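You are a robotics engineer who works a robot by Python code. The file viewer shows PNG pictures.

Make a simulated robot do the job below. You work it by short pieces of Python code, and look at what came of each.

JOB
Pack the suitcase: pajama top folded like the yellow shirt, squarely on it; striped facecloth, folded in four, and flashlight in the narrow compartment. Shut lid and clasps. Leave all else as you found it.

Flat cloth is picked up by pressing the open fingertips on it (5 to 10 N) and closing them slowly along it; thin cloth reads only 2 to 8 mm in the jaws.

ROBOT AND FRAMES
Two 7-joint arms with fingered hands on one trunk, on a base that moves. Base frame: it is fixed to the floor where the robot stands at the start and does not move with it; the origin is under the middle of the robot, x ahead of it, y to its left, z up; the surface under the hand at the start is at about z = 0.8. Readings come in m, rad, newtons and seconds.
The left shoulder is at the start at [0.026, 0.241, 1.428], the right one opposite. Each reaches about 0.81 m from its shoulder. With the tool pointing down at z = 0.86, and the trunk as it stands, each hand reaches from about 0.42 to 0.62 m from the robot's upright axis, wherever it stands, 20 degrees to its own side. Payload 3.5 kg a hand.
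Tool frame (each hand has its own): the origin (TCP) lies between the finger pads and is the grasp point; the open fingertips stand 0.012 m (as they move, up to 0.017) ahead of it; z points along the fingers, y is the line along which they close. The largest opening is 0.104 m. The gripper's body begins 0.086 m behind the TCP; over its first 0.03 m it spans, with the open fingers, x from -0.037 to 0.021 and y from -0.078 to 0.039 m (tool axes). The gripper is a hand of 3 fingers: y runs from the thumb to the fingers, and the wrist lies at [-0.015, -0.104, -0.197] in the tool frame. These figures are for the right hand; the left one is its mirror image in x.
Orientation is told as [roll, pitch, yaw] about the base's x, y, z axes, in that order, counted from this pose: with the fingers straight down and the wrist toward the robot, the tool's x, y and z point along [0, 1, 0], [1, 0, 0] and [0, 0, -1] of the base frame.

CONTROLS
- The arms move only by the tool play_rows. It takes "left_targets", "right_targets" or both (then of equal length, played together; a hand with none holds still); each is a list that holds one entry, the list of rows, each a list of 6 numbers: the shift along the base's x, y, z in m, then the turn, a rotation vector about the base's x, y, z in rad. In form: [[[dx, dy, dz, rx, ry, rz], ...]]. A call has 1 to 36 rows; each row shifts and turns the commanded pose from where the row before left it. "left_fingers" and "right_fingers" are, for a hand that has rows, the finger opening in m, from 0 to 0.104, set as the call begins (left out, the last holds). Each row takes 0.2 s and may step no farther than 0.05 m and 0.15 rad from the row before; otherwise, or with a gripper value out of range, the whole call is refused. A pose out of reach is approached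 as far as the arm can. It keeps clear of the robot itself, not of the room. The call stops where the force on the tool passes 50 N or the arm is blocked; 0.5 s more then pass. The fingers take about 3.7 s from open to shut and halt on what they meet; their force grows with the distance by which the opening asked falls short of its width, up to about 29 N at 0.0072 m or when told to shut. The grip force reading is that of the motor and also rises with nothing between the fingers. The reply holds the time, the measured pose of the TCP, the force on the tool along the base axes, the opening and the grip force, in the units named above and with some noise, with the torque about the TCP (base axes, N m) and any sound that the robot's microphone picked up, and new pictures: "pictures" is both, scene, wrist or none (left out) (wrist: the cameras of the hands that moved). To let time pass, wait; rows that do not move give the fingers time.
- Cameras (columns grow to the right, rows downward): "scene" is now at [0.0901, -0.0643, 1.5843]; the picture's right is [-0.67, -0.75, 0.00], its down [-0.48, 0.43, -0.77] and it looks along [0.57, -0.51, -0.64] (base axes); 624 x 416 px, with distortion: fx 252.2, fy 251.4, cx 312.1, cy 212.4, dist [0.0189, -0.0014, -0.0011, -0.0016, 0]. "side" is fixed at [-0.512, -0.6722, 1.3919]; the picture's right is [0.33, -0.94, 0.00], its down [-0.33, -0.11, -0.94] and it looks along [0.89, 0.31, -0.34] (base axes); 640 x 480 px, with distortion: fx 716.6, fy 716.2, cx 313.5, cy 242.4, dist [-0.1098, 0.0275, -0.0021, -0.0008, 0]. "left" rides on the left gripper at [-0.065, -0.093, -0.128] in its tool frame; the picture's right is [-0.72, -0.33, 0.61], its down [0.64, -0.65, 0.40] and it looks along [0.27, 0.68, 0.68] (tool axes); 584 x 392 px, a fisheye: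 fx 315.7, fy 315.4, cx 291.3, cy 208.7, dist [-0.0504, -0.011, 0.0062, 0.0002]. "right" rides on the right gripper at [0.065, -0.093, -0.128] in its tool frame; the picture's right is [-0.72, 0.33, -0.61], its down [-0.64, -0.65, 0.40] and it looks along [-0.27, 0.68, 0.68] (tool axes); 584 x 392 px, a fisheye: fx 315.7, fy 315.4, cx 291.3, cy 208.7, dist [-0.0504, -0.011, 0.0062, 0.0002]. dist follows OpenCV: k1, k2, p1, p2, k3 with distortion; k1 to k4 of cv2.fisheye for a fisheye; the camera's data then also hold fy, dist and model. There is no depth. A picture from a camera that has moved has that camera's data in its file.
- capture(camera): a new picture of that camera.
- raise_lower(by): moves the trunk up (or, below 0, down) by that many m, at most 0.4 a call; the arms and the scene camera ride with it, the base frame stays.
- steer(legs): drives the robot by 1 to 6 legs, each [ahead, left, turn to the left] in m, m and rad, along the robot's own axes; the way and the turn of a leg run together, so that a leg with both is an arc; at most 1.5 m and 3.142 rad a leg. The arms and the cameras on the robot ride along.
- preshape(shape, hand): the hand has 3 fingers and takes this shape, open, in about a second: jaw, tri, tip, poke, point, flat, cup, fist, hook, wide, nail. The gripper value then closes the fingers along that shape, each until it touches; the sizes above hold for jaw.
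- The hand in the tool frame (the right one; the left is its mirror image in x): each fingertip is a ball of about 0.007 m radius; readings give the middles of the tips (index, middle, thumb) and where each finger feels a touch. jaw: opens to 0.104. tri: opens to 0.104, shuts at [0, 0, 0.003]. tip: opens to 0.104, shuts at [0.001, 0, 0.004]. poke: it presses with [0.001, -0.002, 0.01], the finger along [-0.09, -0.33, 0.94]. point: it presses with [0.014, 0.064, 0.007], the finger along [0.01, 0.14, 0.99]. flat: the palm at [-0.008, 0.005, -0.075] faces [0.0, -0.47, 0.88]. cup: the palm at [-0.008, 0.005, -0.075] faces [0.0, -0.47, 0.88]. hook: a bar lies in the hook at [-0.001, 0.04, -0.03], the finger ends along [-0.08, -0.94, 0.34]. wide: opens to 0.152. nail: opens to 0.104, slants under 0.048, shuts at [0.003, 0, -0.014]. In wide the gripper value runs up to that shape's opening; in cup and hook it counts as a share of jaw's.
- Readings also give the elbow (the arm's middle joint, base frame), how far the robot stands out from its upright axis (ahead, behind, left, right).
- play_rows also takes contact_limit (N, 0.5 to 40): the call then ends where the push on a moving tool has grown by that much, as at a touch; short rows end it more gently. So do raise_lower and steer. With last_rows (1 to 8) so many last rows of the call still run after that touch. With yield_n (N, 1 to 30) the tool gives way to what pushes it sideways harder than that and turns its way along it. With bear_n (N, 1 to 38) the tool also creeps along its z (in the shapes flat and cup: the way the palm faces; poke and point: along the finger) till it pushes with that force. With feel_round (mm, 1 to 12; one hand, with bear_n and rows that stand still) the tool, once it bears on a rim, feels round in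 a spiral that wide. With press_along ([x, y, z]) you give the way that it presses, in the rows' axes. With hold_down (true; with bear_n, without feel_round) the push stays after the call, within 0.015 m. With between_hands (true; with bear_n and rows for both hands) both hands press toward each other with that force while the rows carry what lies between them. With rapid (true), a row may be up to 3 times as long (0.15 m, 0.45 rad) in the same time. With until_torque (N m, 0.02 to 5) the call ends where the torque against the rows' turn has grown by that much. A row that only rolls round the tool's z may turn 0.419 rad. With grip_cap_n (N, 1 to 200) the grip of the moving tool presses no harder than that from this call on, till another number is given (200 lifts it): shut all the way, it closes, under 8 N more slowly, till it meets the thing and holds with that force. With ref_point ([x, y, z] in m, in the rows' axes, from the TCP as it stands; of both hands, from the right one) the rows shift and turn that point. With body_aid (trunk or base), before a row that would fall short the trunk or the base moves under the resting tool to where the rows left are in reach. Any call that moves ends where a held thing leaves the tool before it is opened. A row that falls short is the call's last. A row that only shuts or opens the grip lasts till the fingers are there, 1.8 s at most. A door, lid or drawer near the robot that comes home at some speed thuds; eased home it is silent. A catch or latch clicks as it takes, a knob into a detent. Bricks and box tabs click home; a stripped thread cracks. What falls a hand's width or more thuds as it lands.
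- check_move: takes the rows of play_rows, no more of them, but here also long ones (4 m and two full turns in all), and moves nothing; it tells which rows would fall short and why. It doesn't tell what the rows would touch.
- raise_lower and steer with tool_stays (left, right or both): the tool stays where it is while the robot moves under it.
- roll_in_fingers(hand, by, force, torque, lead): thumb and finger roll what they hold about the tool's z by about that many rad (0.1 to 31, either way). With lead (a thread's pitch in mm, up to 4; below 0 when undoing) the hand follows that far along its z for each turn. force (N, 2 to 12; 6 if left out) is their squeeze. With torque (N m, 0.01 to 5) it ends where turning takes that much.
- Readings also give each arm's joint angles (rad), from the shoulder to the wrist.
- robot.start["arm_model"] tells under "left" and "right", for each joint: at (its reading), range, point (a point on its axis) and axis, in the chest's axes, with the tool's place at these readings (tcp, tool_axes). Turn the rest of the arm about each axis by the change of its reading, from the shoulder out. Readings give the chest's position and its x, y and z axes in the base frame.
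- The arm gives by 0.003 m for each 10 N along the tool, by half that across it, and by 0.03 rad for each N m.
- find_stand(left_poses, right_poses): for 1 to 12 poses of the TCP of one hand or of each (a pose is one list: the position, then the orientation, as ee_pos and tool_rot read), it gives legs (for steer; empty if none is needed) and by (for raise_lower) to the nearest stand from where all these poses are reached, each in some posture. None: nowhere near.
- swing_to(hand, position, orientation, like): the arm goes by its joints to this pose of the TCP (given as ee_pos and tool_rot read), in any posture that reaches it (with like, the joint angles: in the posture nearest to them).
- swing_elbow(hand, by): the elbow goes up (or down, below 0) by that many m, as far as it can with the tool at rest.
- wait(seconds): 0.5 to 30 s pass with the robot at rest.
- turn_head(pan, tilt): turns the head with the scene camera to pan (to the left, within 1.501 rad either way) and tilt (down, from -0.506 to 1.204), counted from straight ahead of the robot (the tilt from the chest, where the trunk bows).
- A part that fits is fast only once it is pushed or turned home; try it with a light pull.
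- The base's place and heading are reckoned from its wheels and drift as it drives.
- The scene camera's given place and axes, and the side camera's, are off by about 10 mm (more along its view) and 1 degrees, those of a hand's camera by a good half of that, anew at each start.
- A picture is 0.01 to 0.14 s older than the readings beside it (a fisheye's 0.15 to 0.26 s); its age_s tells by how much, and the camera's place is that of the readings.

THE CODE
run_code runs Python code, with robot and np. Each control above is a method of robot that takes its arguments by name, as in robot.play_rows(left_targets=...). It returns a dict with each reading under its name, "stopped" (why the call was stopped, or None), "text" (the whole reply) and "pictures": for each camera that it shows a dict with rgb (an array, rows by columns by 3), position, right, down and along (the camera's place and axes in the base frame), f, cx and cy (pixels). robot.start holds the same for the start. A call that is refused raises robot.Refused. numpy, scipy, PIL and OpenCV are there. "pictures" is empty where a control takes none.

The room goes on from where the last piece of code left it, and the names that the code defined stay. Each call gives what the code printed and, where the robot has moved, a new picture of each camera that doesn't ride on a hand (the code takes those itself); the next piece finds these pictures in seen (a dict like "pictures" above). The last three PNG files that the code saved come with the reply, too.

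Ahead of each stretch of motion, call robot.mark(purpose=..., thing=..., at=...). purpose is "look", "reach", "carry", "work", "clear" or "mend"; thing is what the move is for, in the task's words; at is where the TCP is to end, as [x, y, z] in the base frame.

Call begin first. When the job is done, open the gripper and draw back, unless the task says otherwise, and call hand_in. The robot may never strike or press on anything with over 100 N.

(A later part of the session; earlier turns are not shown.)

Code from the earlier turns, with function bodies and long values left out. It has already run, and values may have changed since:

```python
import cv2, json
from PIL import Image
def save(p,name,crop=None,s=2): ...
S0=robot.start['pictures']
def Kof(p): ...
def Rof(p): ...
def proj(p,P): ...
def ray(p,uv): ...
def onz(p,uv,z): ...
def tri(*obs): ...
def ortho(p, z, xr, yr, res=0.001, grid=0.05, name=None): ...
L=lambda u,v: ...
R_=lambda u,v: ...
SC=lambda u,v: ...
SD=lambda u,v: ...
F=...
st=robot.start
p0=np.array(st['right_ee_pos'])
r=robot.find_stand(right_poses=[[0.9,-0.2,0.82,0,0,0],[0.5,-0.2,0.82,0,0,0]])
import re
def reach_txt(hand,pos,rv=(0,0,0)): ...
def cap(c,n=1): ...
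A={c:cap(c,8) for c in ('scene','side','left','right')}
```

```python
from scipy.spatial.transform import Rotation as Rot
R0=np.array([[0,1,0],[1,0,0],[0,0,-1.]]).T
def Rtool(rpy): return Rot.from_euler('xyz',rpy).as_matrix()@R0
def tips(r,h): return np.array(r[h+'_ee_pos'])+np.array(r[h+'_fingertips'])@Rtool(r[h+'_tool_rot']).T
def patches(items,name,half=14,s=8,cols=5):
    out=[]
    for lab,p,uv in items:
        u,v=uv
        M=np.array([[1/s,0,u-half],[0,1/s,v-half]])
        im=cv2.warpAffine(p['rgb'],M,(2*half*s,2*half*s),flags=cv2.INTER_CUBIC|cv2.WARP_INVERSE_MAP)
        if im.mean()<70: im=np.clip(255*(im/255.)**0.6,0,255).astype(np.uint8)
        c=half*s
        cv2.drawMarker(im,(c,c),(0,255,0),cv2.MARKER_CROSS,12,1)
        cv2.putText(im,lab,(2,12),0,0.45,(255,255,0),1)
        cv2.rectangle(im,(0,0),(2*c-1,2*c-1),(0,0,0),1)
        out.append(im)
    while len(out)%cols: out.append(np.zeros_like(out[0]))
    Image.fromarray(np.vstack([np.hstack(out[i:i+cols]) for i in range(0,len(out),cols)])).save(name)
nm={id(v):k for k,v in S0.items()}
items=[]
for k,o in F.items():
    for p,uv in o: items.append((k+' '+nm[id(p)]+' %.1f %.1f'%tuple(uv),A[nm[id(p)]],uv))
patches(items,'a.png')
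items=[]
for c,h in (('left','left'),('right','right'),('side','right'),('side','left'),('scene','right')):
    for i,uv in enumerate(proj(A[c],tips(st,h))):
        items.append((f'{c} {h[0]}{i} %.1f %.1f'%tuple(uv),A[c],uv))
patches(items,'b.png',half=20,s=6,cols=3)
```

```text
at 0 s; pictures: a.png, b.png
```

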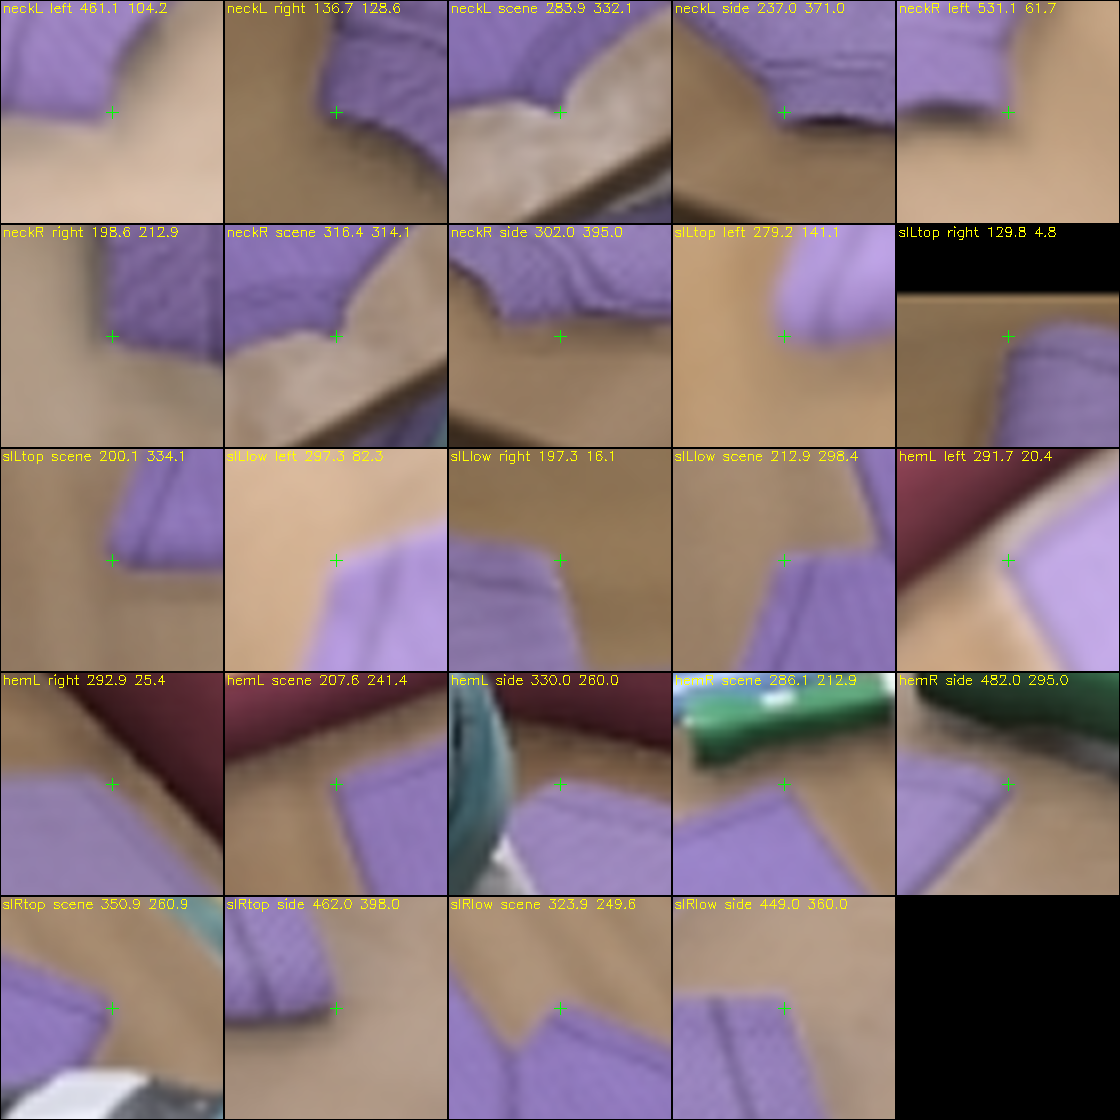

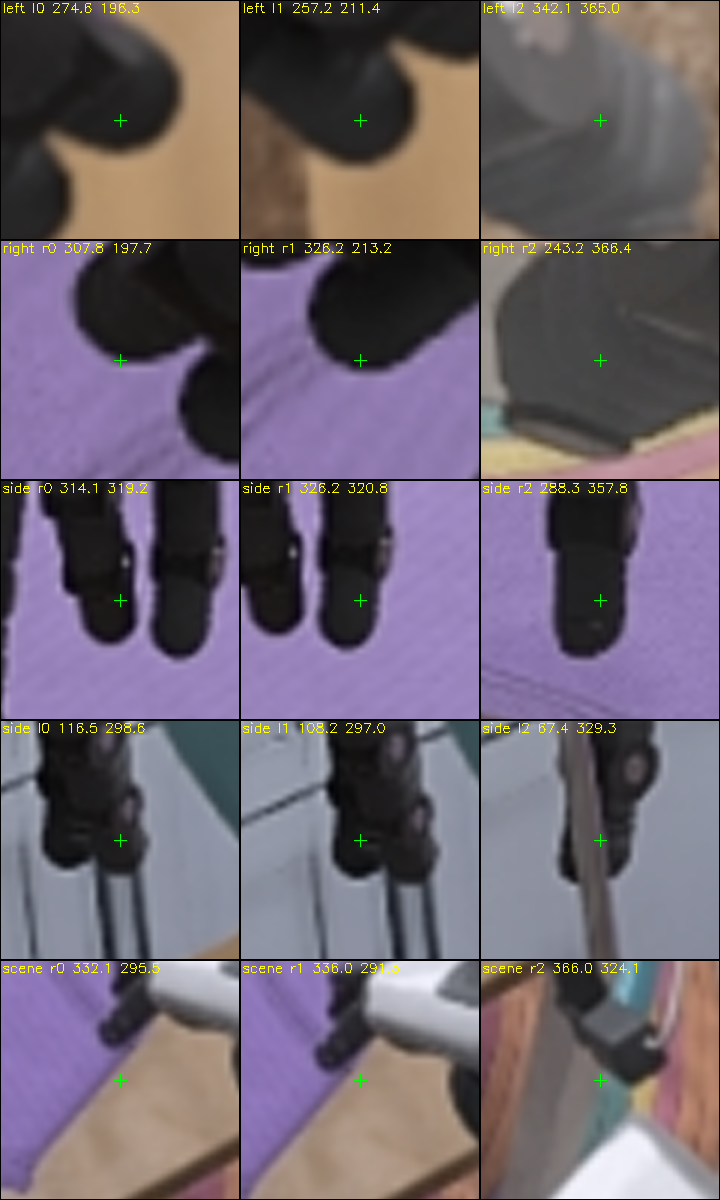

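```python
from scipy.optimize import least_squares
CAL={c:np.zeros(6) for c in ('scene','side','left','right')}
def fix(p,c,e=None):
    e=CAL[c] if e is None else e
    raw=p.get('raw',p); R=Rof(raw); q=dict(p); q['raw']={k:raw[k] for k in ('position','right','down','along')}
    Rn=Rot.from_rotvec(e[3:]).as_matrix()@R
    q['position']=raw['position']+R.T@e[:3]; q['right'],q['down'],q['along']=Rn; q['cam']=c
    return q
OBS=[] # (name, cam, pic, uv, sigma)
def ob(n,c,uv,s=0.8,P=None): OBS.append((n,c,(P or A)[c],np.array(uv,float),s))
D={'neckL':dict(left=(460.5,105.4),right=(134.4,128.6),scene=(283.9,332.1),side=(236.5,372.7)),
'neckR':dict(left=(531.3,62),right=(197.8,213.7),scene=(316.7,314.1),side=(295,393)),
'slLtop':dict(left=(277.7,141.1),right=(130.8,3.8),scene=(199.6,334.9)),
'slLlow':dict(left=(297.3,82.3),right=(196.8,15.3),scene=(212.9,298.4)),
'hemL':dict(left=(291,20.4),right=(290.9,23.9),scene=(207.1,241.4),side=(329,259.5)),
'hemR':dict(scene=(286.1,212.9),side=(482.5,295)),
'slRtop':dict(scene=(351.2,260.9),side=(462.2,399)),
'slRlow':dict(scene=(323.4,248.9),side=(449,358.7)),
'T_nl':dict(left=(255.5,253.5),scene=(183,400),side=(97.5,338)),
'T_fr':dict(scene=(277,160),side=(611.5,238.7)),
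'fc_nl':dict(scene=(257.2,209.8),side=(448.3,270.5)),
'fc_fl':dict(scene=(243.2,183.8),side=(487.5,237.2)),
'fc_fr':dict(scene=(286.3,173.2),side=(590.8,257.8)),
'fc_nr':dict(scene=(304.7,195),side=(562.8,296.3)),
}
for n,o in D.items():
    for c,uv in o.items(): ob(n,c,uv)
KNOWN={}
for h in ('left','right'):
    for i,t in enumerate(tips(st,h)): KNOWN[f'tip0{h}{i}']=t
ob('tip0left0','left',(274.6,191.6),2);ob('tip0left1','left',(256.7,209.1),2)
ob('tip0right0','right',(310.8,187.7),2);ob('tip0right1','right',(327.5,205.2),2)
ob('tip0right0','side',(312.4,322),1.2);ob('tip0right1','side',(324,324.1),1.2);ob('tip0right2','side',(286,362),1.2)
ob('tip0left0','side',(116.5,300.6),1.2);ob('tip0left1','side',(107.5,299.3),1.2);ob('tip0right0','scene',(331.1,287.5),1)
ZOFF={n:(0.0 if n.startswith('T_') else 0.003) for n in D}
ZT=[0.8,0.01]
def bundle(verbose=True):
    names=sorted({o[0] for o in OBS}-set(KNOWN)); cams=list(CAL)
    X0=[]
    for n in names:
        oo=[(fix(o[2],o[1]),o[3]) for o in OBS if o[0]==n]
        X0.append(onz(oo[0][0],oo[0][1],ZT[0])[0] if n in ZOFF else tri(*oo)[0])
    x0=np.r_[np.concatenate([CAL[c] for c in cams]),ZT[0],np.ravel(X0)]
    def res(x):
        r=[];E={c:x[6*i:6*i+6] for i,c in enumerate(cams)};zt=x[24];P=dict(zip(names,x[25:].reshape(-1,3)));P.update(KNOWN)
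        for n,c,p,uv,s in OBS: r+=list((proj(fix(p,c,E[c]),P[n])[0]-uv)/s)
        for c in cams:
            k=1 if c in('scene','side') else 0.55
            r+=list(E[c]/(k*np.array([.007,.007,.012,.014,.014,.014])))
        r.append((zt-ZT[0])/ZT[1])
        for n in names:
            if n in ZOFF: r.append((P[n][2]-zt-ZOFF[n])/0.0015)
        return np.array(r)
    s=least_squares(res,x0,loss='soft_l1',x_scale=0.01); x=s.x
    for i,c in enumerate(cams): CAL[c]=x[6*i:6*i+6].copy()
    P=dict(zip(names,x[25:].reshape(-1,3)))
    if verbose:
        r=res(x)
        print('zt',x[24].round(4),'cost',s.cost)
        for c in cams: print(c,CAL[c].round(4))
        for i,o in enumerate(OBS):
            if np.hypot(*r[2*i:2*i+2])>2: print('  big',o[0],o[1],(r[2*i:2*i+2]*o[4]).round(1))
    return P,x[24]
P,zt=bundle()
for n in P: print(n,P[n].round(4))
```

```text
zt 0.8002 cost 14.225737724544457
scene [ 0.0058  0.0057 -0.0083  0.0159  0.0042 -0.0025]
side [ 0.0022 -0.0086 -0.004   0.0039 -0.0004 -0.0015]
left [-0.0011  0.0008  0.005   0.0056 -0.0039  0.0103]
right [-0.0006  0.0038  0.0069  0.0105  0.0014  0.0057]
T_fr [ 1.2773 -0.8295  0.8004]
T_nl [0.4283 0.0669 0.7991]
fc_fl [ 1.1786 -0.5335  0.8035]
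fc_fr [ 1.1139 -0.7768  0.8036]
fc_nl [ 0.9402 -0.4752  0.8028]
fc_nr [ 0.8776 -0.7188  0.803 ]
hemL [ 0.911  -0.2105  0.8032]
hemR [ 0.831  -0.5627  0.8032]
neckL [ 0.3936 -0.2235  0.8032]
neckR [ 0.3682 -0.3346  0.8036]
slLlow [ 0.6495 -0.11    0.804 ]
slLtop [ 0.5589 -0.0297  0.8038]
slRlow [ 0.5528 -0.5407  0.8031]
slRtop [ 0.4368 -0.5802  0.8028]
at 0 s; pictures: none, as the robot has not moved
```

```python
TH=np.radians(-12.5); O=np.array([0.381,-0.279])
def rz(a): return np.array([[np.cos(a),-np.sin(a),0],[np.sin(a),np.cos(a),0],[0,0,1.]])
def W(u,v,z=0.8): return np.r_[O,0]+rz(TH)@np.array([u,v,z])
def T(p): return (np.asarray(p,float)-np.r_[O,0])@rz(TH)
for n in P: print(n,T(P[n]).round(3))
def totab(p):
    q=dict(p);q['position']=T(p['position'])
    for k in('right','down','along'): q[k]=p[k]@rz(TH)
    return q
def tp(p,c): return totab(fix(p,c))
ortho(tp(A['scene'],'scene'),0.803,(-0.1,1.1),(-0.45,0.45),name='a.png')
ortho(tp(A['scene'],'scene'),0.815,(0.5,1.05),(-0.1,0.45),res=0.0006,name='b.png')
ortho(tp(A['side'],'side'),0.815,(0.5,1.05),(-0.1,0.45),res=0.0006,name='c.png')
sc=tp(A['scene'],'scene');sd=tp(A['side'],'side')
f1=lambda u,v:(sc,((u+.5)/10-.5+145,(v+.5)/10-.5+155)); f2=lambda u,v:(sd,((u+.5)/7-.5+305,(v+.5)/7-.5+170))
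print('rim near-front',tri(f1(950,575),f2(700,525)),'rim far-front',tri(f1(710,130),f2(1188,180)),'rim far-back',tri(f1(112,278),f2(485,68)))
print('divider top back',tri(f1(165,490),f2(272,203)),'bottom',tri(f1(203,555),f2(272,305)),'floor far back',tri(f1(170,372),f2(485,200)))
print('yellow corner',tri(f1(310,540),f2(345,318)))
print('clasp tips',tri(f1(1040,468),f2(995,535)),tri(f1(875,192),f2(1285,305)))
print('robot',T([0,0,0]))
```

```text
T_fr [ 0.994 -0.344  0.8  ]
T_nl [-0.029  0.348  0.799]
fc_fl [ 0.834 -0.076  0.804]
fc_fr [ 0.823 -0.327  0.804]
fc_nl [ 0.588 -0.071  0.803]
fc_nr [ 0.58  -0.322  0.803]
hemL [0.503 0.182 0.803]
hemR [ 0.501 -0.18   0.803]
neckL [0.    0.057 0.803]
neckR [-0.    -0.057  0.804]
slLlow [0.226 0.223 0.804]
slLtop [0.12  0.282 0.804]
slRlow [ 0.224 -0.218  0.803]
slRtop [ 0.12  -0.282  0.803]
rim near-front (array([0.5493, 0.0185, 0.8573]), array([0.0004, 0.0004])) rim far-front (array([0.9877, 0.0196, 0.8559]), array([0.0012, 0.0012])) rim far-back (array([0.9808, 0.3169, 0.8589]), array([0.0004, 0.0004]))
divider top back (array([0.7968, 0.3124, 0.8493]), array([0.001, 0.001])) bottom (array([0.7954, 0.3108, 0.8097]), array([0.0007, 0.0007])) floor far back (array([0.9699, 0.3104, 0.8058]), array([0.0014, 0.0014]))
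yellow corner (array([0.7675, 0.2641, 0.8203]), array([0.0008, 0.0008]))
clasp tips (array([ 0.6296, -0.0464,  0.8393]), array([0.0017, 0.0017])) (array([ 0.9102, -0.0466,  0.8384]), array([0.0016, 0.0016]))
robot [-0.43235543  0.18992309  0.        ]
at 0 s; pictures: a.png, b.png, c.png
```

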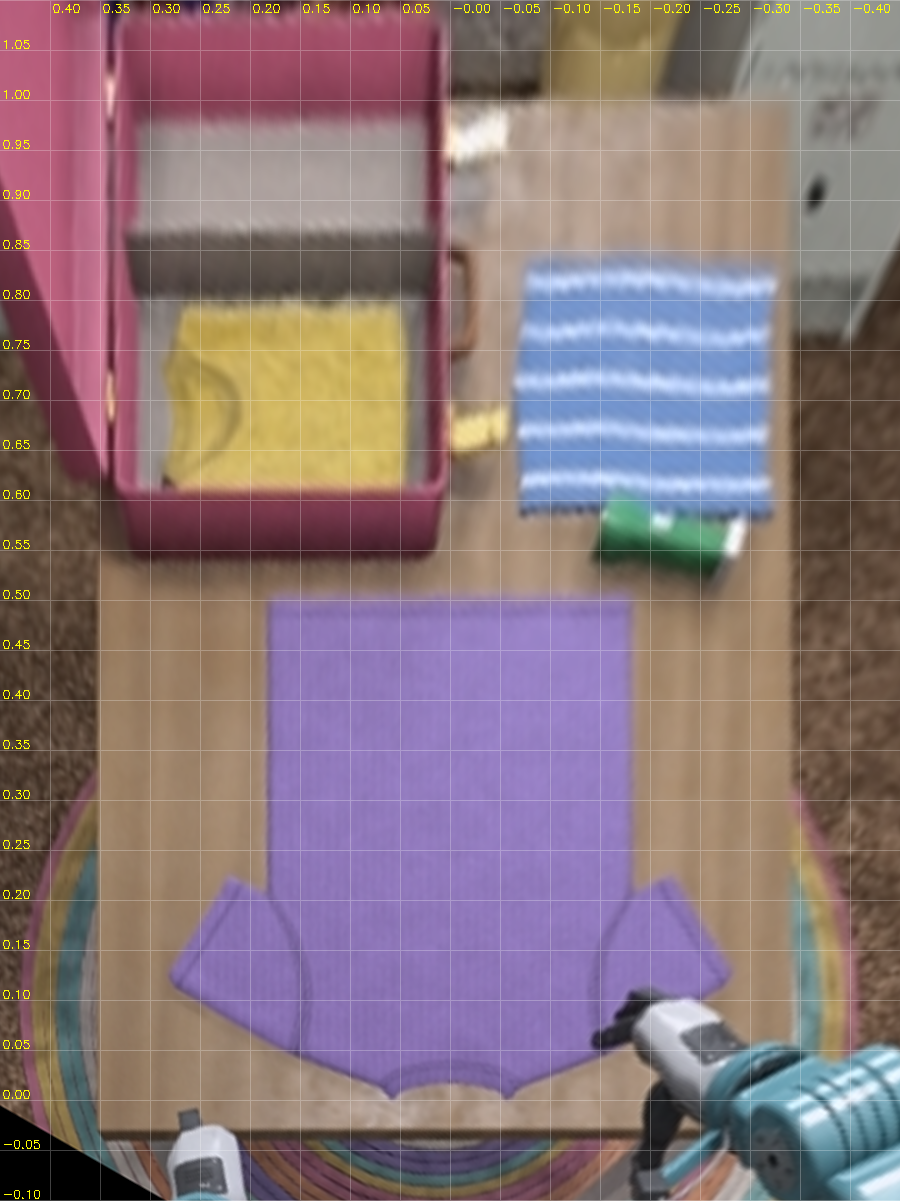

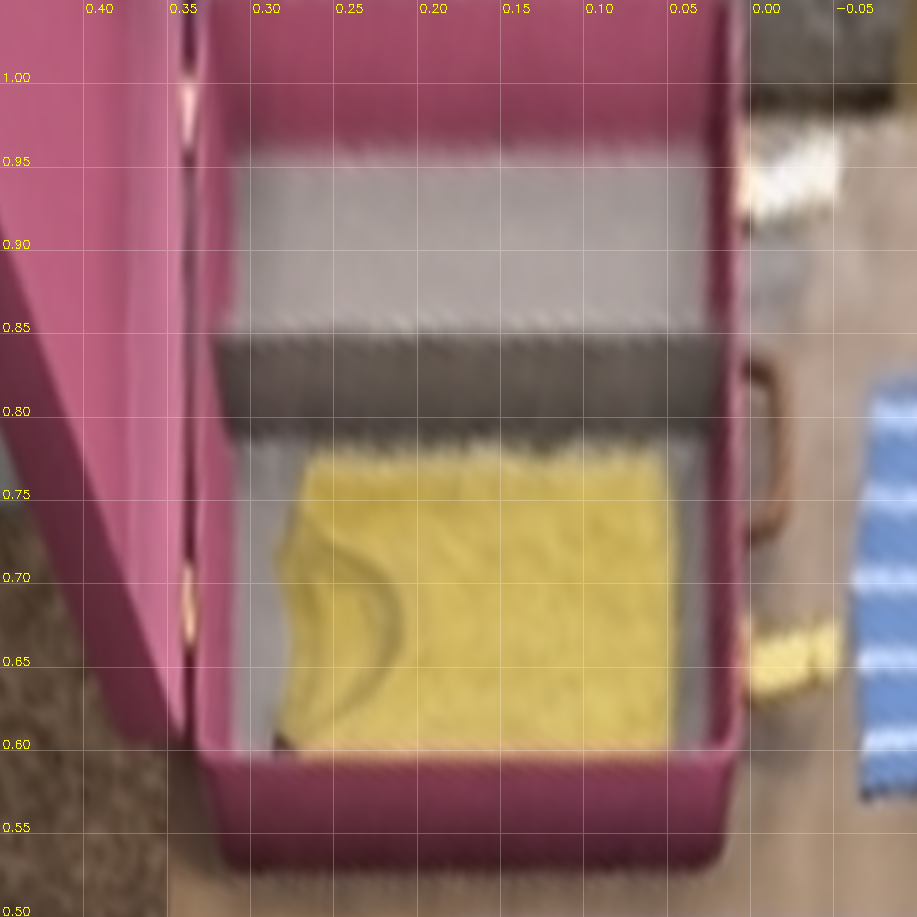

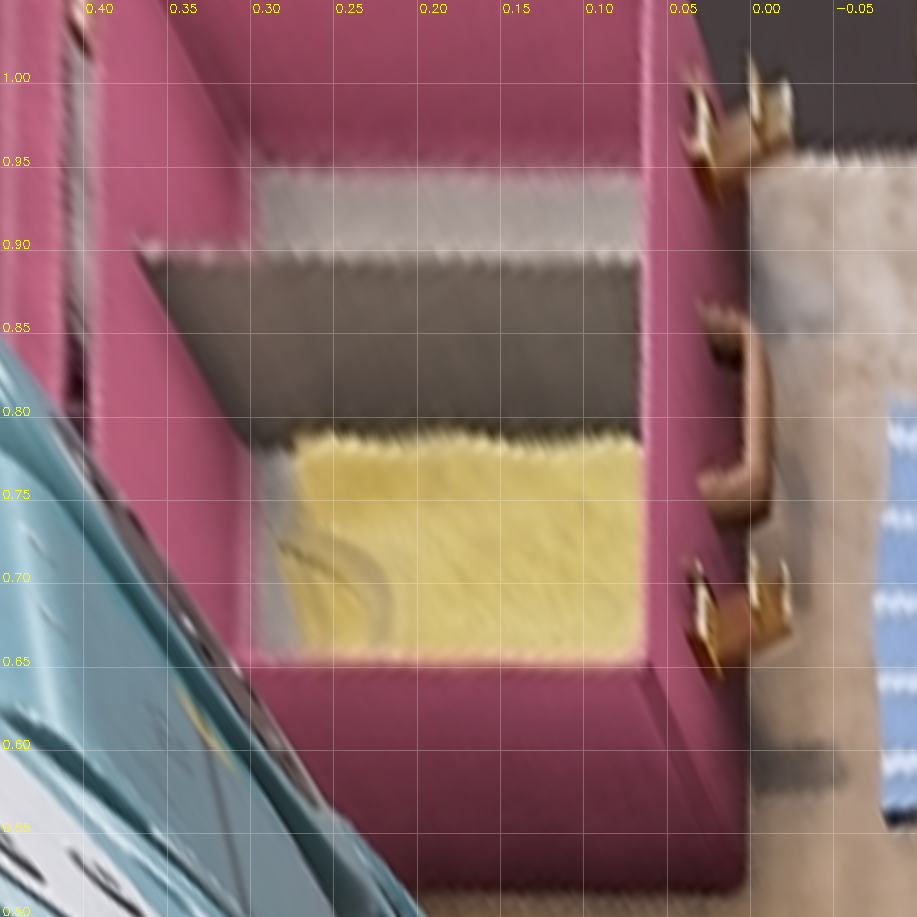

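```python
ortho(tp(A['left'],'left'),0.0,(-0.9,1.6),(-0.3,1.7),res=0.0025,grid=0.2,name='a.png')
ortho(tp(A['right'],'right'),0.0,(-0.9,1.6),(-1.9,0.1),res=0.0025,grid=0.2,name='b.png')
```

```text
at 0 s; pictures: a.png, b.png
```

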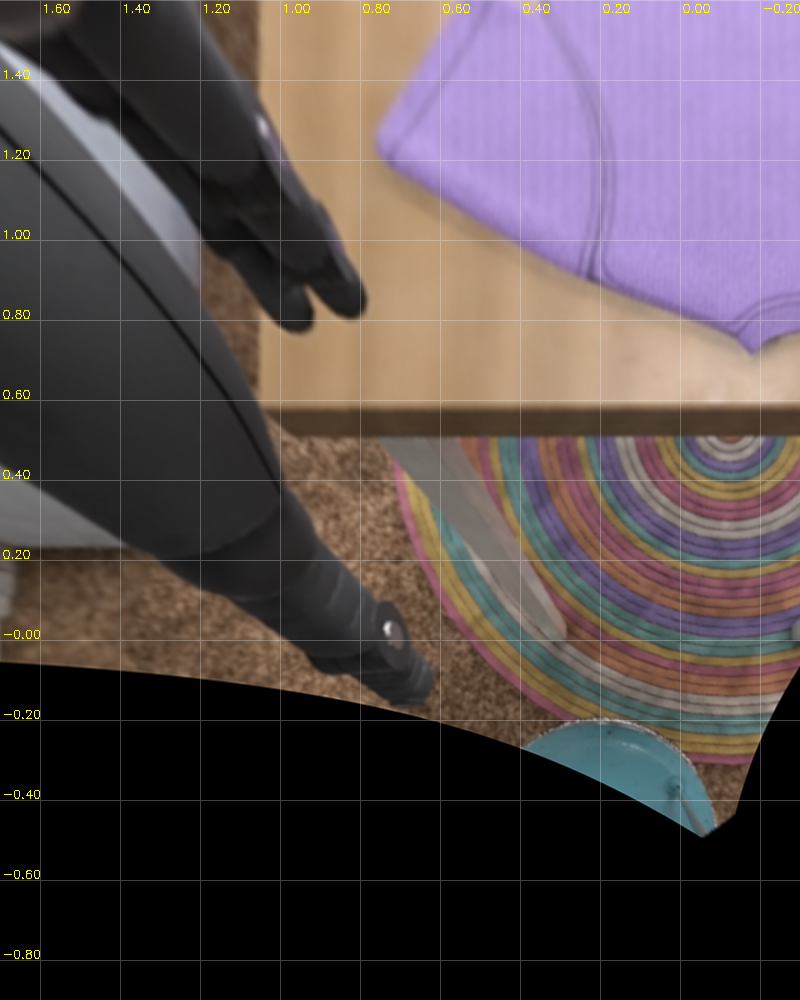

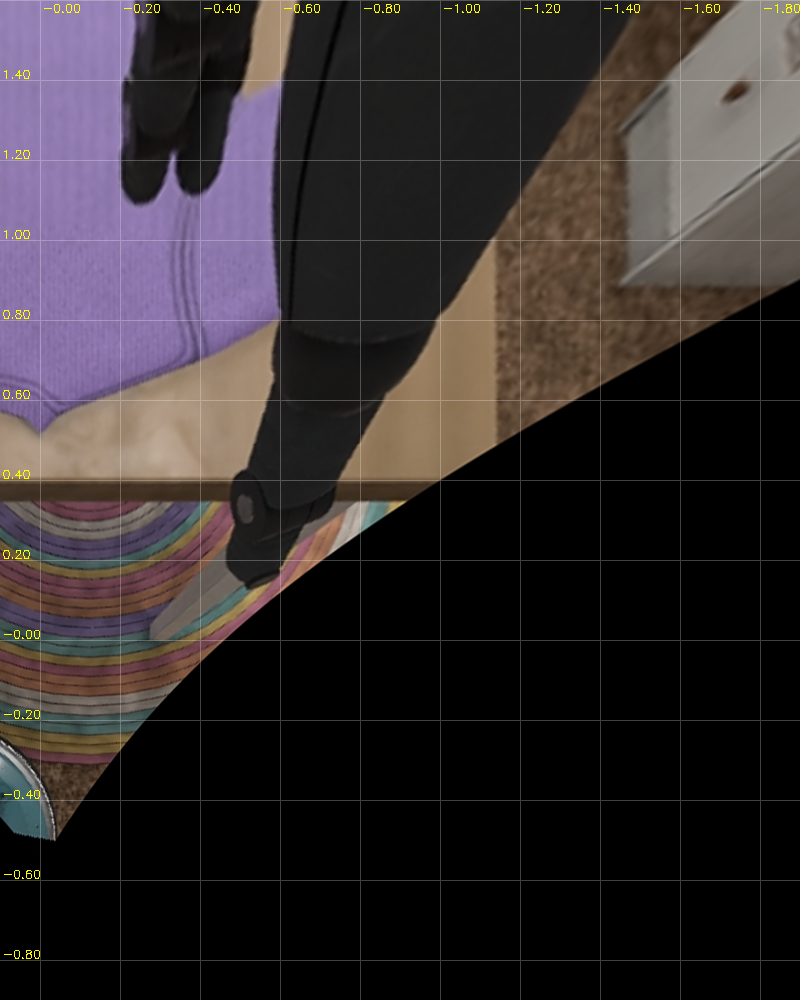

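```python
g1=lambda u,v:(sc,((u+.5)/4-.5+80,(v+.5)/4-.5+110)); g2=lambda u,v:(sd,((u+.5)/3-.5+230,(v+.5)/3-.5+50))
print('near top rim',tri(g1(92,272),g2(108,115)),'near top outer',tri(g1(48,272),g2(73,123)))
print('far top rim',tri(g1(112,67),g2(383,60)))
print('studs',tri(g1(80,210),g2(158,96)),tri(g1(98,85),g2(334,60)))
print('tab',tri(g1(64,140),g2(235,69)))
print('hinge far',tri(g1(302,320),g2(390,402)))
save(A['side'],'a.png',(245,55,385,125),8)
save(A['scene'],'b.png',(85,120,145,200),12)
save(A['side'],'c.png',(0,0,340,480),2)
```

```text
near top rim (array([0.5452, 0.3804, 1.1616]), array([0.0061, 0.0061])) near top outer (array([0.5511, 0.4111, 1.1586]), array([0.0019, 0.0019]))
far top rim (array([0.9902, 0.3832, 1.1595]), array([0.0029, 0.0029]))
studs (array([0.6322, 0.3898, 1.1687]), array([0.0012, 0.0012])) (array([0.9097, 0.3881, 1.169 ]), array([0.0009, 0.0009]))
tab (array([0.7713, 0.4057, 1.174 ]), array([0.0013, 0.0013]))
hinge far (array([0.9083, 0.3239, 0.862 ]), array([0.0007, 0.0007]))
at 0 s; pictures: a.png, b.png, c.png
```

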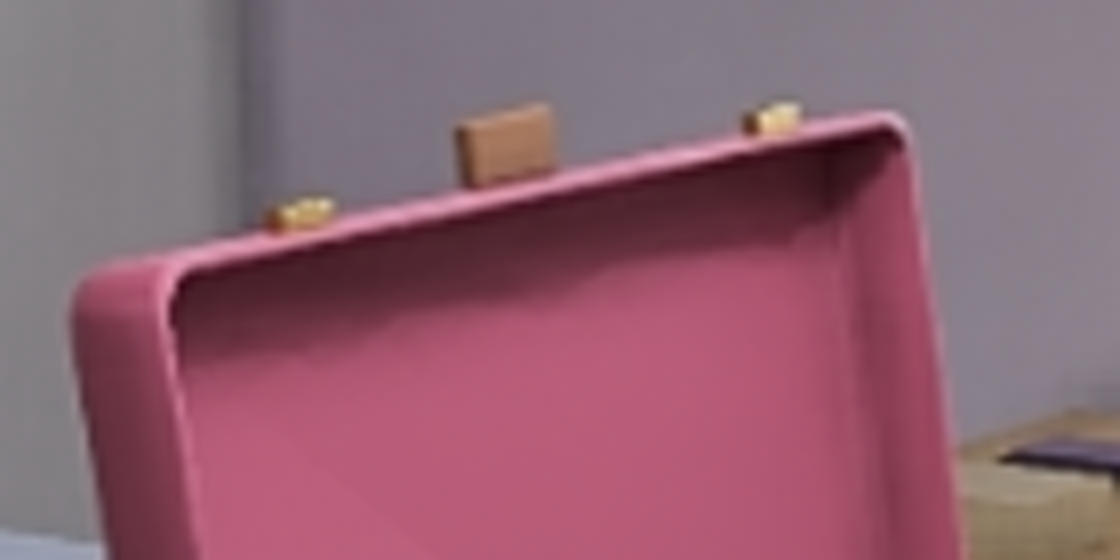

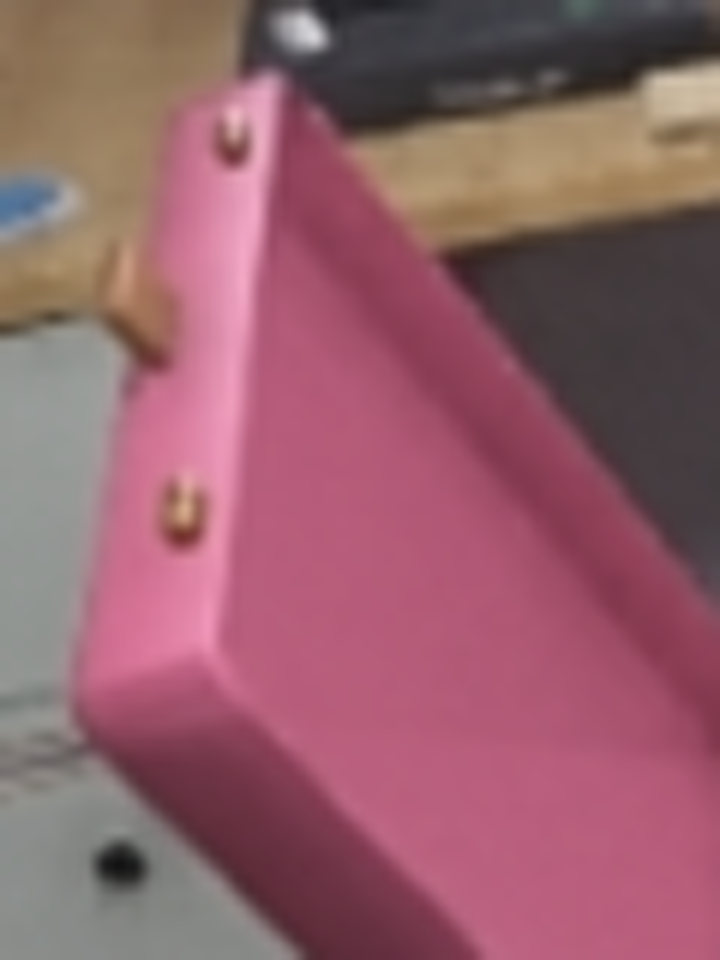

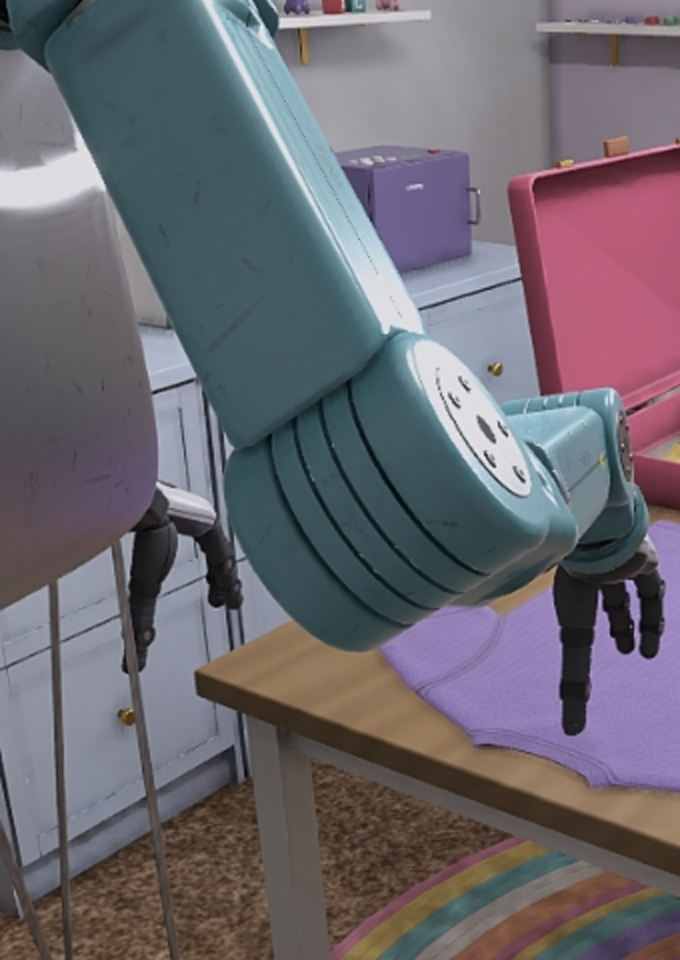

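```python
from scipy.interpolate import PchipInterpolator
from scipy.spatial.transform import RotationSpline
S=dict(robot.start)
def upd(r,show=True):
    S.update({k:v for k,v in r.items() if k!='pictures'})
    if show: brief(r)
    return r
def pose(h): return np.array(S[h+'_ee_pos']),Rtool(S[h+'_tool_rot'])
def brief(r):
    print('t',r.get('time'),'stopped:',r.get('stopped'))
    for h in('left','right'):
        if h+'_ee_pos' in r:
            R=rz(-TH)@Rtool(r[h+'_tool_rot'])
            print(' ',h,'T',T(r[h+'_ee_pos']).round(4),'rpy',np.degrees(Rot.from_matrix(R@R0.T).as_euler('xyz')).round(1),'F',r.get(h+'_force'),'w',r.get(h+'_gripper_width'),'g',r.get(h+'_finger_force'),'elb',T(r[h+'_elbow']).round(2))
    known=set(robot.start)
    for k in r:
        if k not in known: print('  ',k,r[k])
def basepose():
    x,y,h=S['robot x, y, heading']; return np.r_[T([x,y,0])[:2],h-TH]
def RT(yaw,pitch=0,roll=0):
    # table-frame heading of tool y (deg); pitch>0: fingers tilt toward tool y; roll about tool y
    return rz(TH+np.radians(yaw))@Rot.from_euler('y',-np.radians(pitch)).as_matrix()@Rot.from_euler('x',np.radians(roll)).as_matrix()@R0
def mkrows(way,vmax=0.04,wmax=0.11,n=None,ease=True,start=None):
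    # way: {hand:[(pos,R),...]} base frame, same count for both hands
    full={h:[(start or {}).get(h,pose(h))]+list(w) for h,w in way.items()}
    m=len(next(iter(full.values())))
    seg=np.array([max(max(np.linalg.norm(f[i+1][0]-f[i][0])/vmax,Rot.from_matrix(f[i+1][1]@f[i][1].T).magnitude()/wmax,1e-3) for f in full.values()) for i in range(m-1)])
    s=np.r_[0,np.cumsum(seg)]; N=n or max(2,int(np.ceil(s[-1]+(2 if ease else 0))))
    while True:
        w=np.ones(N)
        if ease and N>=4: w[0]=w[-1]=0.35; w[1]=w[-2]=0.8
        t=np.r_[0,np.cumsum(w)]/w.sum()*s[-1]; t[-1]=s[-1]
        rows={};ok=True
        for h,f in full.items():
            Pp=PchipInterpolator(s,np.array([a for a,b in f]))(t)
            rv=np.array([Rot.from_matrix(b@f[0][1].T).as_rotvec() for a,b in f])
            Rr=Rot.from_rotvec(PchipInterpolator(s,rv)(t))
            d=np.c_[np.diff(Pp,axis=0),(Rr[1:]*Rr[:-1].inv()).as_rotvec()]
            if np.linalg.norm(d[:,:3],axis=1).max()>0.0495 or np.linalg.norm(d[:,3:],axis=1).max()>0.148: ok=False
            rows[h]=d
        if ok: return rows
        N+=1
def play(rows,fingers=None,show=True,**kw):
    a={h+'_targets':[np.asarray(d).tolist()] for h,d in rows.items()}
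    for h,f in (fingers or {}).items(): a[h+'_fingers']=float(f)
    return upd(robot.play_rows(**a,**kw),show)
def chk(rows):
    r=robot.check_move(**{h+'_targets':[np.asarray(d).tolist()] for h,d in rows.items()})
    return '\n'.join(l for l in r['text'].split('\n') if 'fingertips at' not in l)
def go(way,fingers=None,vmax=0.04,wmax=0.11,n=None,ease=True,check=True,**kw):
    rows=mkrows(way,vmax,wmax,n,ease)
    if check:
        t=chk(rows)
        if 'fall short' in t and 'no row' not in t: raise Exception(t)
    return play(rows,fingers,**kw)
way={'left':[(np.array([0.42,0.18,0.97]),R0)],'right':[(np.array([0.42,-0.18,0.97]),R0)]}
print(chk(mkrows(way)))
robot.mark(purpose='reach',thing='pajama top',at=W(0.475,0.15,0.81).tolist())
r=go(way,{'left':0.04,'right':0.04},check=False)
r=upd(robot.raise_lower(by=-0.27,tool_stays='both'))
print(r['text'])
```

```text
every row is in reach
t 2.3 stopped: None
  left T [-0.0606  0.4569  0.97  ] rpy [ 0.   0.  12.5] F [0.3, -0.1, 0.3] w 0.0389 g 0.1 elb [-0.42  0.57  1.16]
  right T [0.0159 0.1056 0.9695] rpy [ 0.   0.1 12.5] F [0.3, 0.2, 0.1] w 0.0384 g 0.1 elb [-0.31 -0.08  1.13]
   left joints allow a turn about the tool's z of [3.665, -1.396]
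   right joints allow a turn about the tool's z of [0.524, -3.665]
t 5.5 stopped: None
  left T [-0.0607  0.4568  0.9707] rpy [ 0.  -0.1 12.5] F [0.3, 0.4, 0.4] w 0.0391 g 0.0 elb [-0.34  0.59  1.  ]
  right T [0.0163 0.1052 0.9706] rpy [ 0.  -0.1 12.6] F [0.0, -0.2, -0.2] w 0.0386 g 0.2 elb [-0.22 -0.06  0.96]
   right hand out of reach, approached as far as the arm can row 1
time: 5.5
left_ee_pos: [0.4206, 0.1801, 0.9707]
left_tool_rot: [0.0, -0.002, 0.0]
left_force: [0.3, 0.4, 0.4]
left_ft_torque: [-0.04, 0.07, -0.03]
left_gripper_width: 0.0391
left_finger_force: 0.0
left_shape: jaw
left_fingertips: [[-0.0063, 0.0271, 0.0042], [0.0105, 0.0272, 0.0045], [0.0001, -0.0279, 0.0031]]
left_joint angles: [0.469, 0.496, -0.504, 2.358, 0.283, -1.852, 0.724]
left_elbow: [0.177, 0.372, 1.0]
right_ee_pos: [0.4197, -0.1798, 0.9706]
right_tool_rot: [0.0, -0.002, 0.002]
right_force: [0.0, -0.2, -0.2]
right_ft_torque: [0.03, 0.01, 0.03]
right_gripper_width: 0.0386
right_finger_force: 0.2
right_shape: jaw
right_fingertips: [[0.0064, 0.0259, 0.0045], [-0.0111, 0.0269, 0.004], [-0.0002, -0.0286, 0.003]]
right_joint angles: [0.328, 0.173, -0.281, 2.361, 0.044, -1.913, 0.339]
right_elbow: [0.15, -0.285, 0.96]
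right hand out of reach, approached as far as the arm can: row 1
trunk travel left (down, up): [-0.34, 0.414]
robot x, y, heading: [-0.0027, 0.0009, 0.001]
stands out: [0.48, 0.24, 0.44, 0.34]
chest position: [0.0354, 0.0, 1.2463]
chest axes: [[0.9952, 0.0, -0.0976], [0.0, 1.0, 0.0], [0.0976, 0.0, 0.9952]]
head pan, tilt: [-0.73, 0.7]
at 6 s; pictures: scene, side
```

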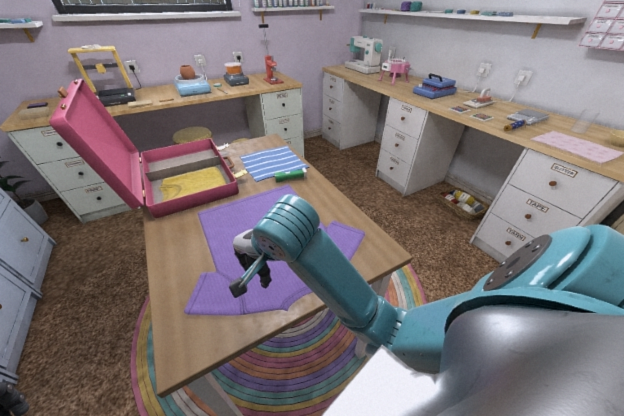

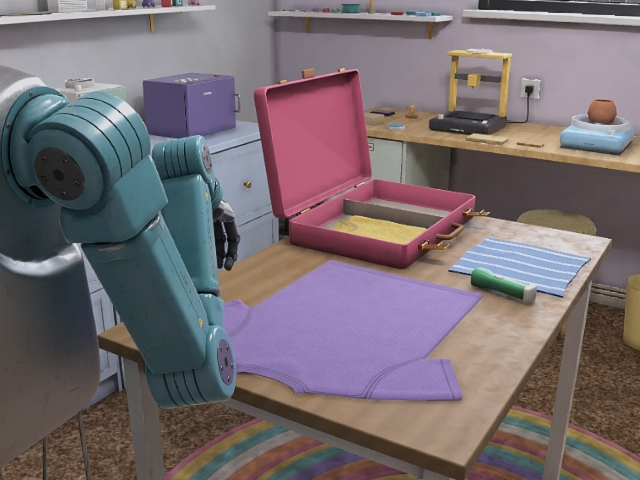

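```python
B1={c:cap(c,4) for c in ('scene','side','left','right')}
save(B1['side'],'a.png',(0,50,260,480),2.6)
save(B1['scene'],'b.png',(280,220,624,416),3.5)
sc=fix(B1['scene'],'scene');sd=fix(B1['side'],'side')
print(sc['position'])
print(tri((sc,(384,345)),(sd,(78,255))))
for z in (1.25,1.2,1.15,1.1,1.05,1.0,0.9,0.85):
    print(z,onz(sc,[(384,345),(325,412)],z).round(3).tolist())
for uv in [(78,255),(90,310),(98,375),(92,400),(60,425),(0,470)]:
    v=ray(sd,uv)[0]; print(uv,[ (sd['position']+v*(y-sd['position'][1])/v[1]).round(3).tolist() for y in (-0.17,-0.12)])
```

```text
[ 0.11620851 -0.0618428   1.4022844 ]
(array([ 0.1335, -0.1777,  1.11  ]), array([0.0221, 0.0221]))
1.25 [[0.134, -0.131, 1.25], [0.134, -0.085, 1.25]]
1.2 [[0.139, -0.154, 1.2], [0.14, -0.093, 1.2]]
1.15 [[0.145, -0.177, 1.15], [0.146, -0.101, 1.15]]
1.1 [[0.151, -0.2, 1.1], [0.152, -0.108, 1.1]]
1.05 [[0.156, -0.223, 1.05], [0.158, -0.116, 1.05]]
1.0 [[0.162, -0.246, 1.0], [0.164, -0.124, 1.0]]
0.9 [[0.173, -0.291, 0.9], [0.175, -0.139, 0.9]]
0.85 [[0.179, -0.314, 0.85], [0.181, -0.147, 0.85]]
(78, 255) [[0.111, -0.17, 1.106], [0.172, -0.12, 1.076]]
(90, 310) [[0.12, -0.17, 1.032], [0.182, -0.12, 0.995]]
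(98, 375) [[0.119, -0.17, 0.943], [0.181, -0.12, 0.898]]
(92, 400) [[0.101, -0.17, 0.917], [0.161, -0.12, 0.869]]
(60, 425) [[0.038, -0.17, 0.921], [0.093, -0.12, 0.873]]
(0, 470) [[-0.06, -0.17, 0.928], [-0.016, -0.12, 0.881]]
at 6 s; pictures: a.png, b.png
```

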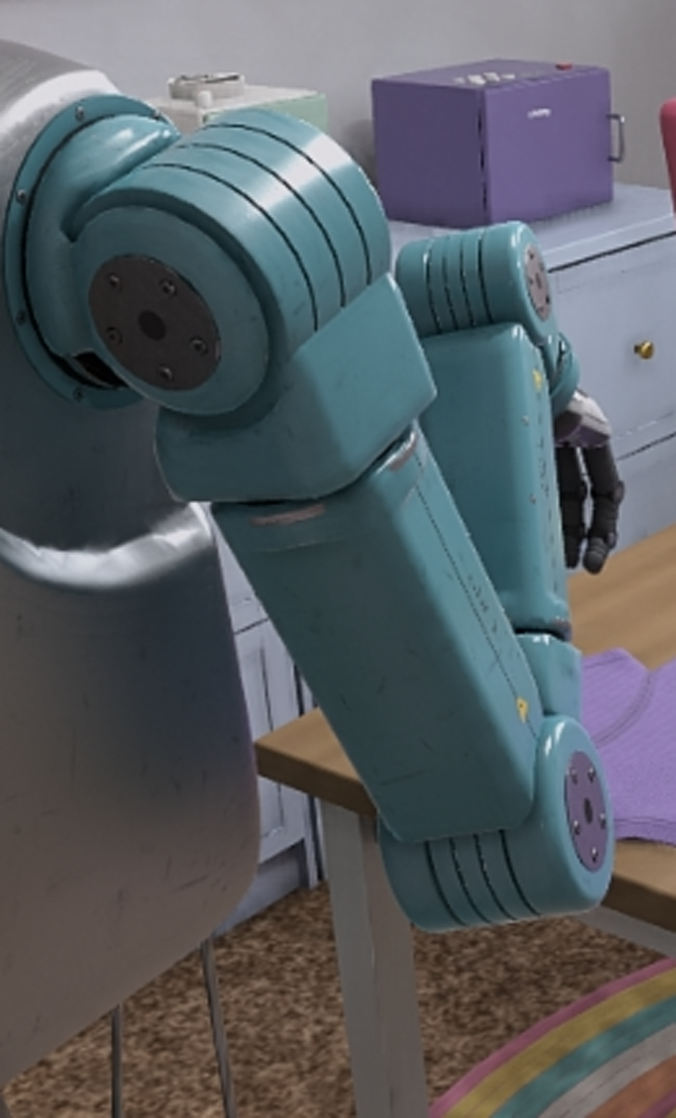

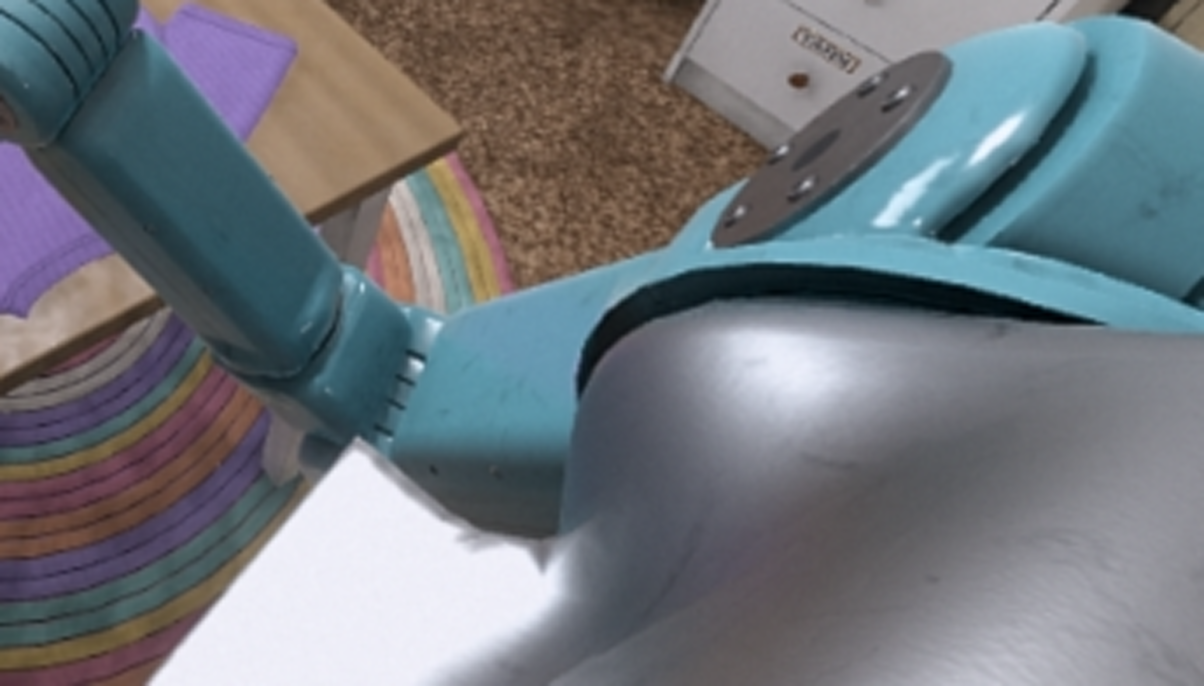

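```python
def leg(a,b):
    d=rz(-a[2])[:2,:2]@(np.array(b[:2])-np.array(a[:2])); th=b[2]-a[2]
    if abs(th)<1e-4: return [float(d[0]),float(d[1]),float(th)]
    V=np.array([[np.sin(th),-(1-np.cos(th))],[1-np.cos(th),np.sin(th)]])/th
    v=np.linalg.solve(V,d); return [float(v[0]),float(v[1]),float(th)]
def legs_to(wps):
    a=basepose();out=[];path=[]
    for w in wps:
        b=np.array([w[0],w[1],np.radians(w[2])]);l=leg(a,b);out.append(l)
        p=a.copy()
        for i in range(50):
            p[:2]+=rz(p[2]+l[2]/100)[:2,:2]@np.array(l[:2])/50;p[2]+=l[2]/50;path.append(p.copy())
        a=b
    path=np.array(path)
    dl=min(np.hypot(path[:,0]-u,path[:,1]-v).min() for u in(0.02,0.95) for v in(-0.3,0.3))
    dt=np.hypot(np.maximum(0,np.maximum(-0.03-path[:,0],path[:,0]-1.0)),np.maximum(0,np.abs(path[:,1])-0.347)).min()
    print('legs',np.round(out,3).tolist(),'min to leg %.3f, to top %.3f'%(dl,dt),'end',path[-1].round(3))
    return out
lg=legs_to([(-0.37,-0.36,35),(0.305,-0.655,90)])
robot.mark(purpose='reach',thing='pajama top',at=W(0.475,-0.148,0.81).tolist())
upd(robot.turn_head(pan=0.0,tilt=0.85),False)
r=upd(robot.steer(legs=lg)); print(basepose())
B2={c:cap(c,4) for c in ('scene','side','left','right')}
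ortho(tp(B2['scene'],'scene'),0.803,(-0.1,1.1),(-0.45,0.45),name='a.png')
save(np.vstack([B2['left']['rgb'],B2['right']['rgb']]),'c.png',s=1.6)
```

```text
legs [[-0.163, -0.533, 0.392], [0.052, -0.764, 0.96]] min to leg 0.300, to top 0.235 end [ 0.305 -0.655  1.571]
t 14.3 stopped: None
  left T [ 0.1318 -0.2444  0.9699] rpy [ 0.   0.  89.7] F [0.0, 0.2, 0.4] w 0.0391 g 0.2 elb [-0.06 -0.49  1.  ]
  right T [ 0.4917 -0.2467  0.9698] rpy [ 0.   0.  89.8] F [0.2, 0.0, 0.4] w 0.0386 g 0.0 elb [ 0.6  -0.52  0.96]
   cut short leg 2
[ 0.3077505  -0.66464535  1.56616616]
at 14 s; pictures: scene, side, a.png, c.png
```

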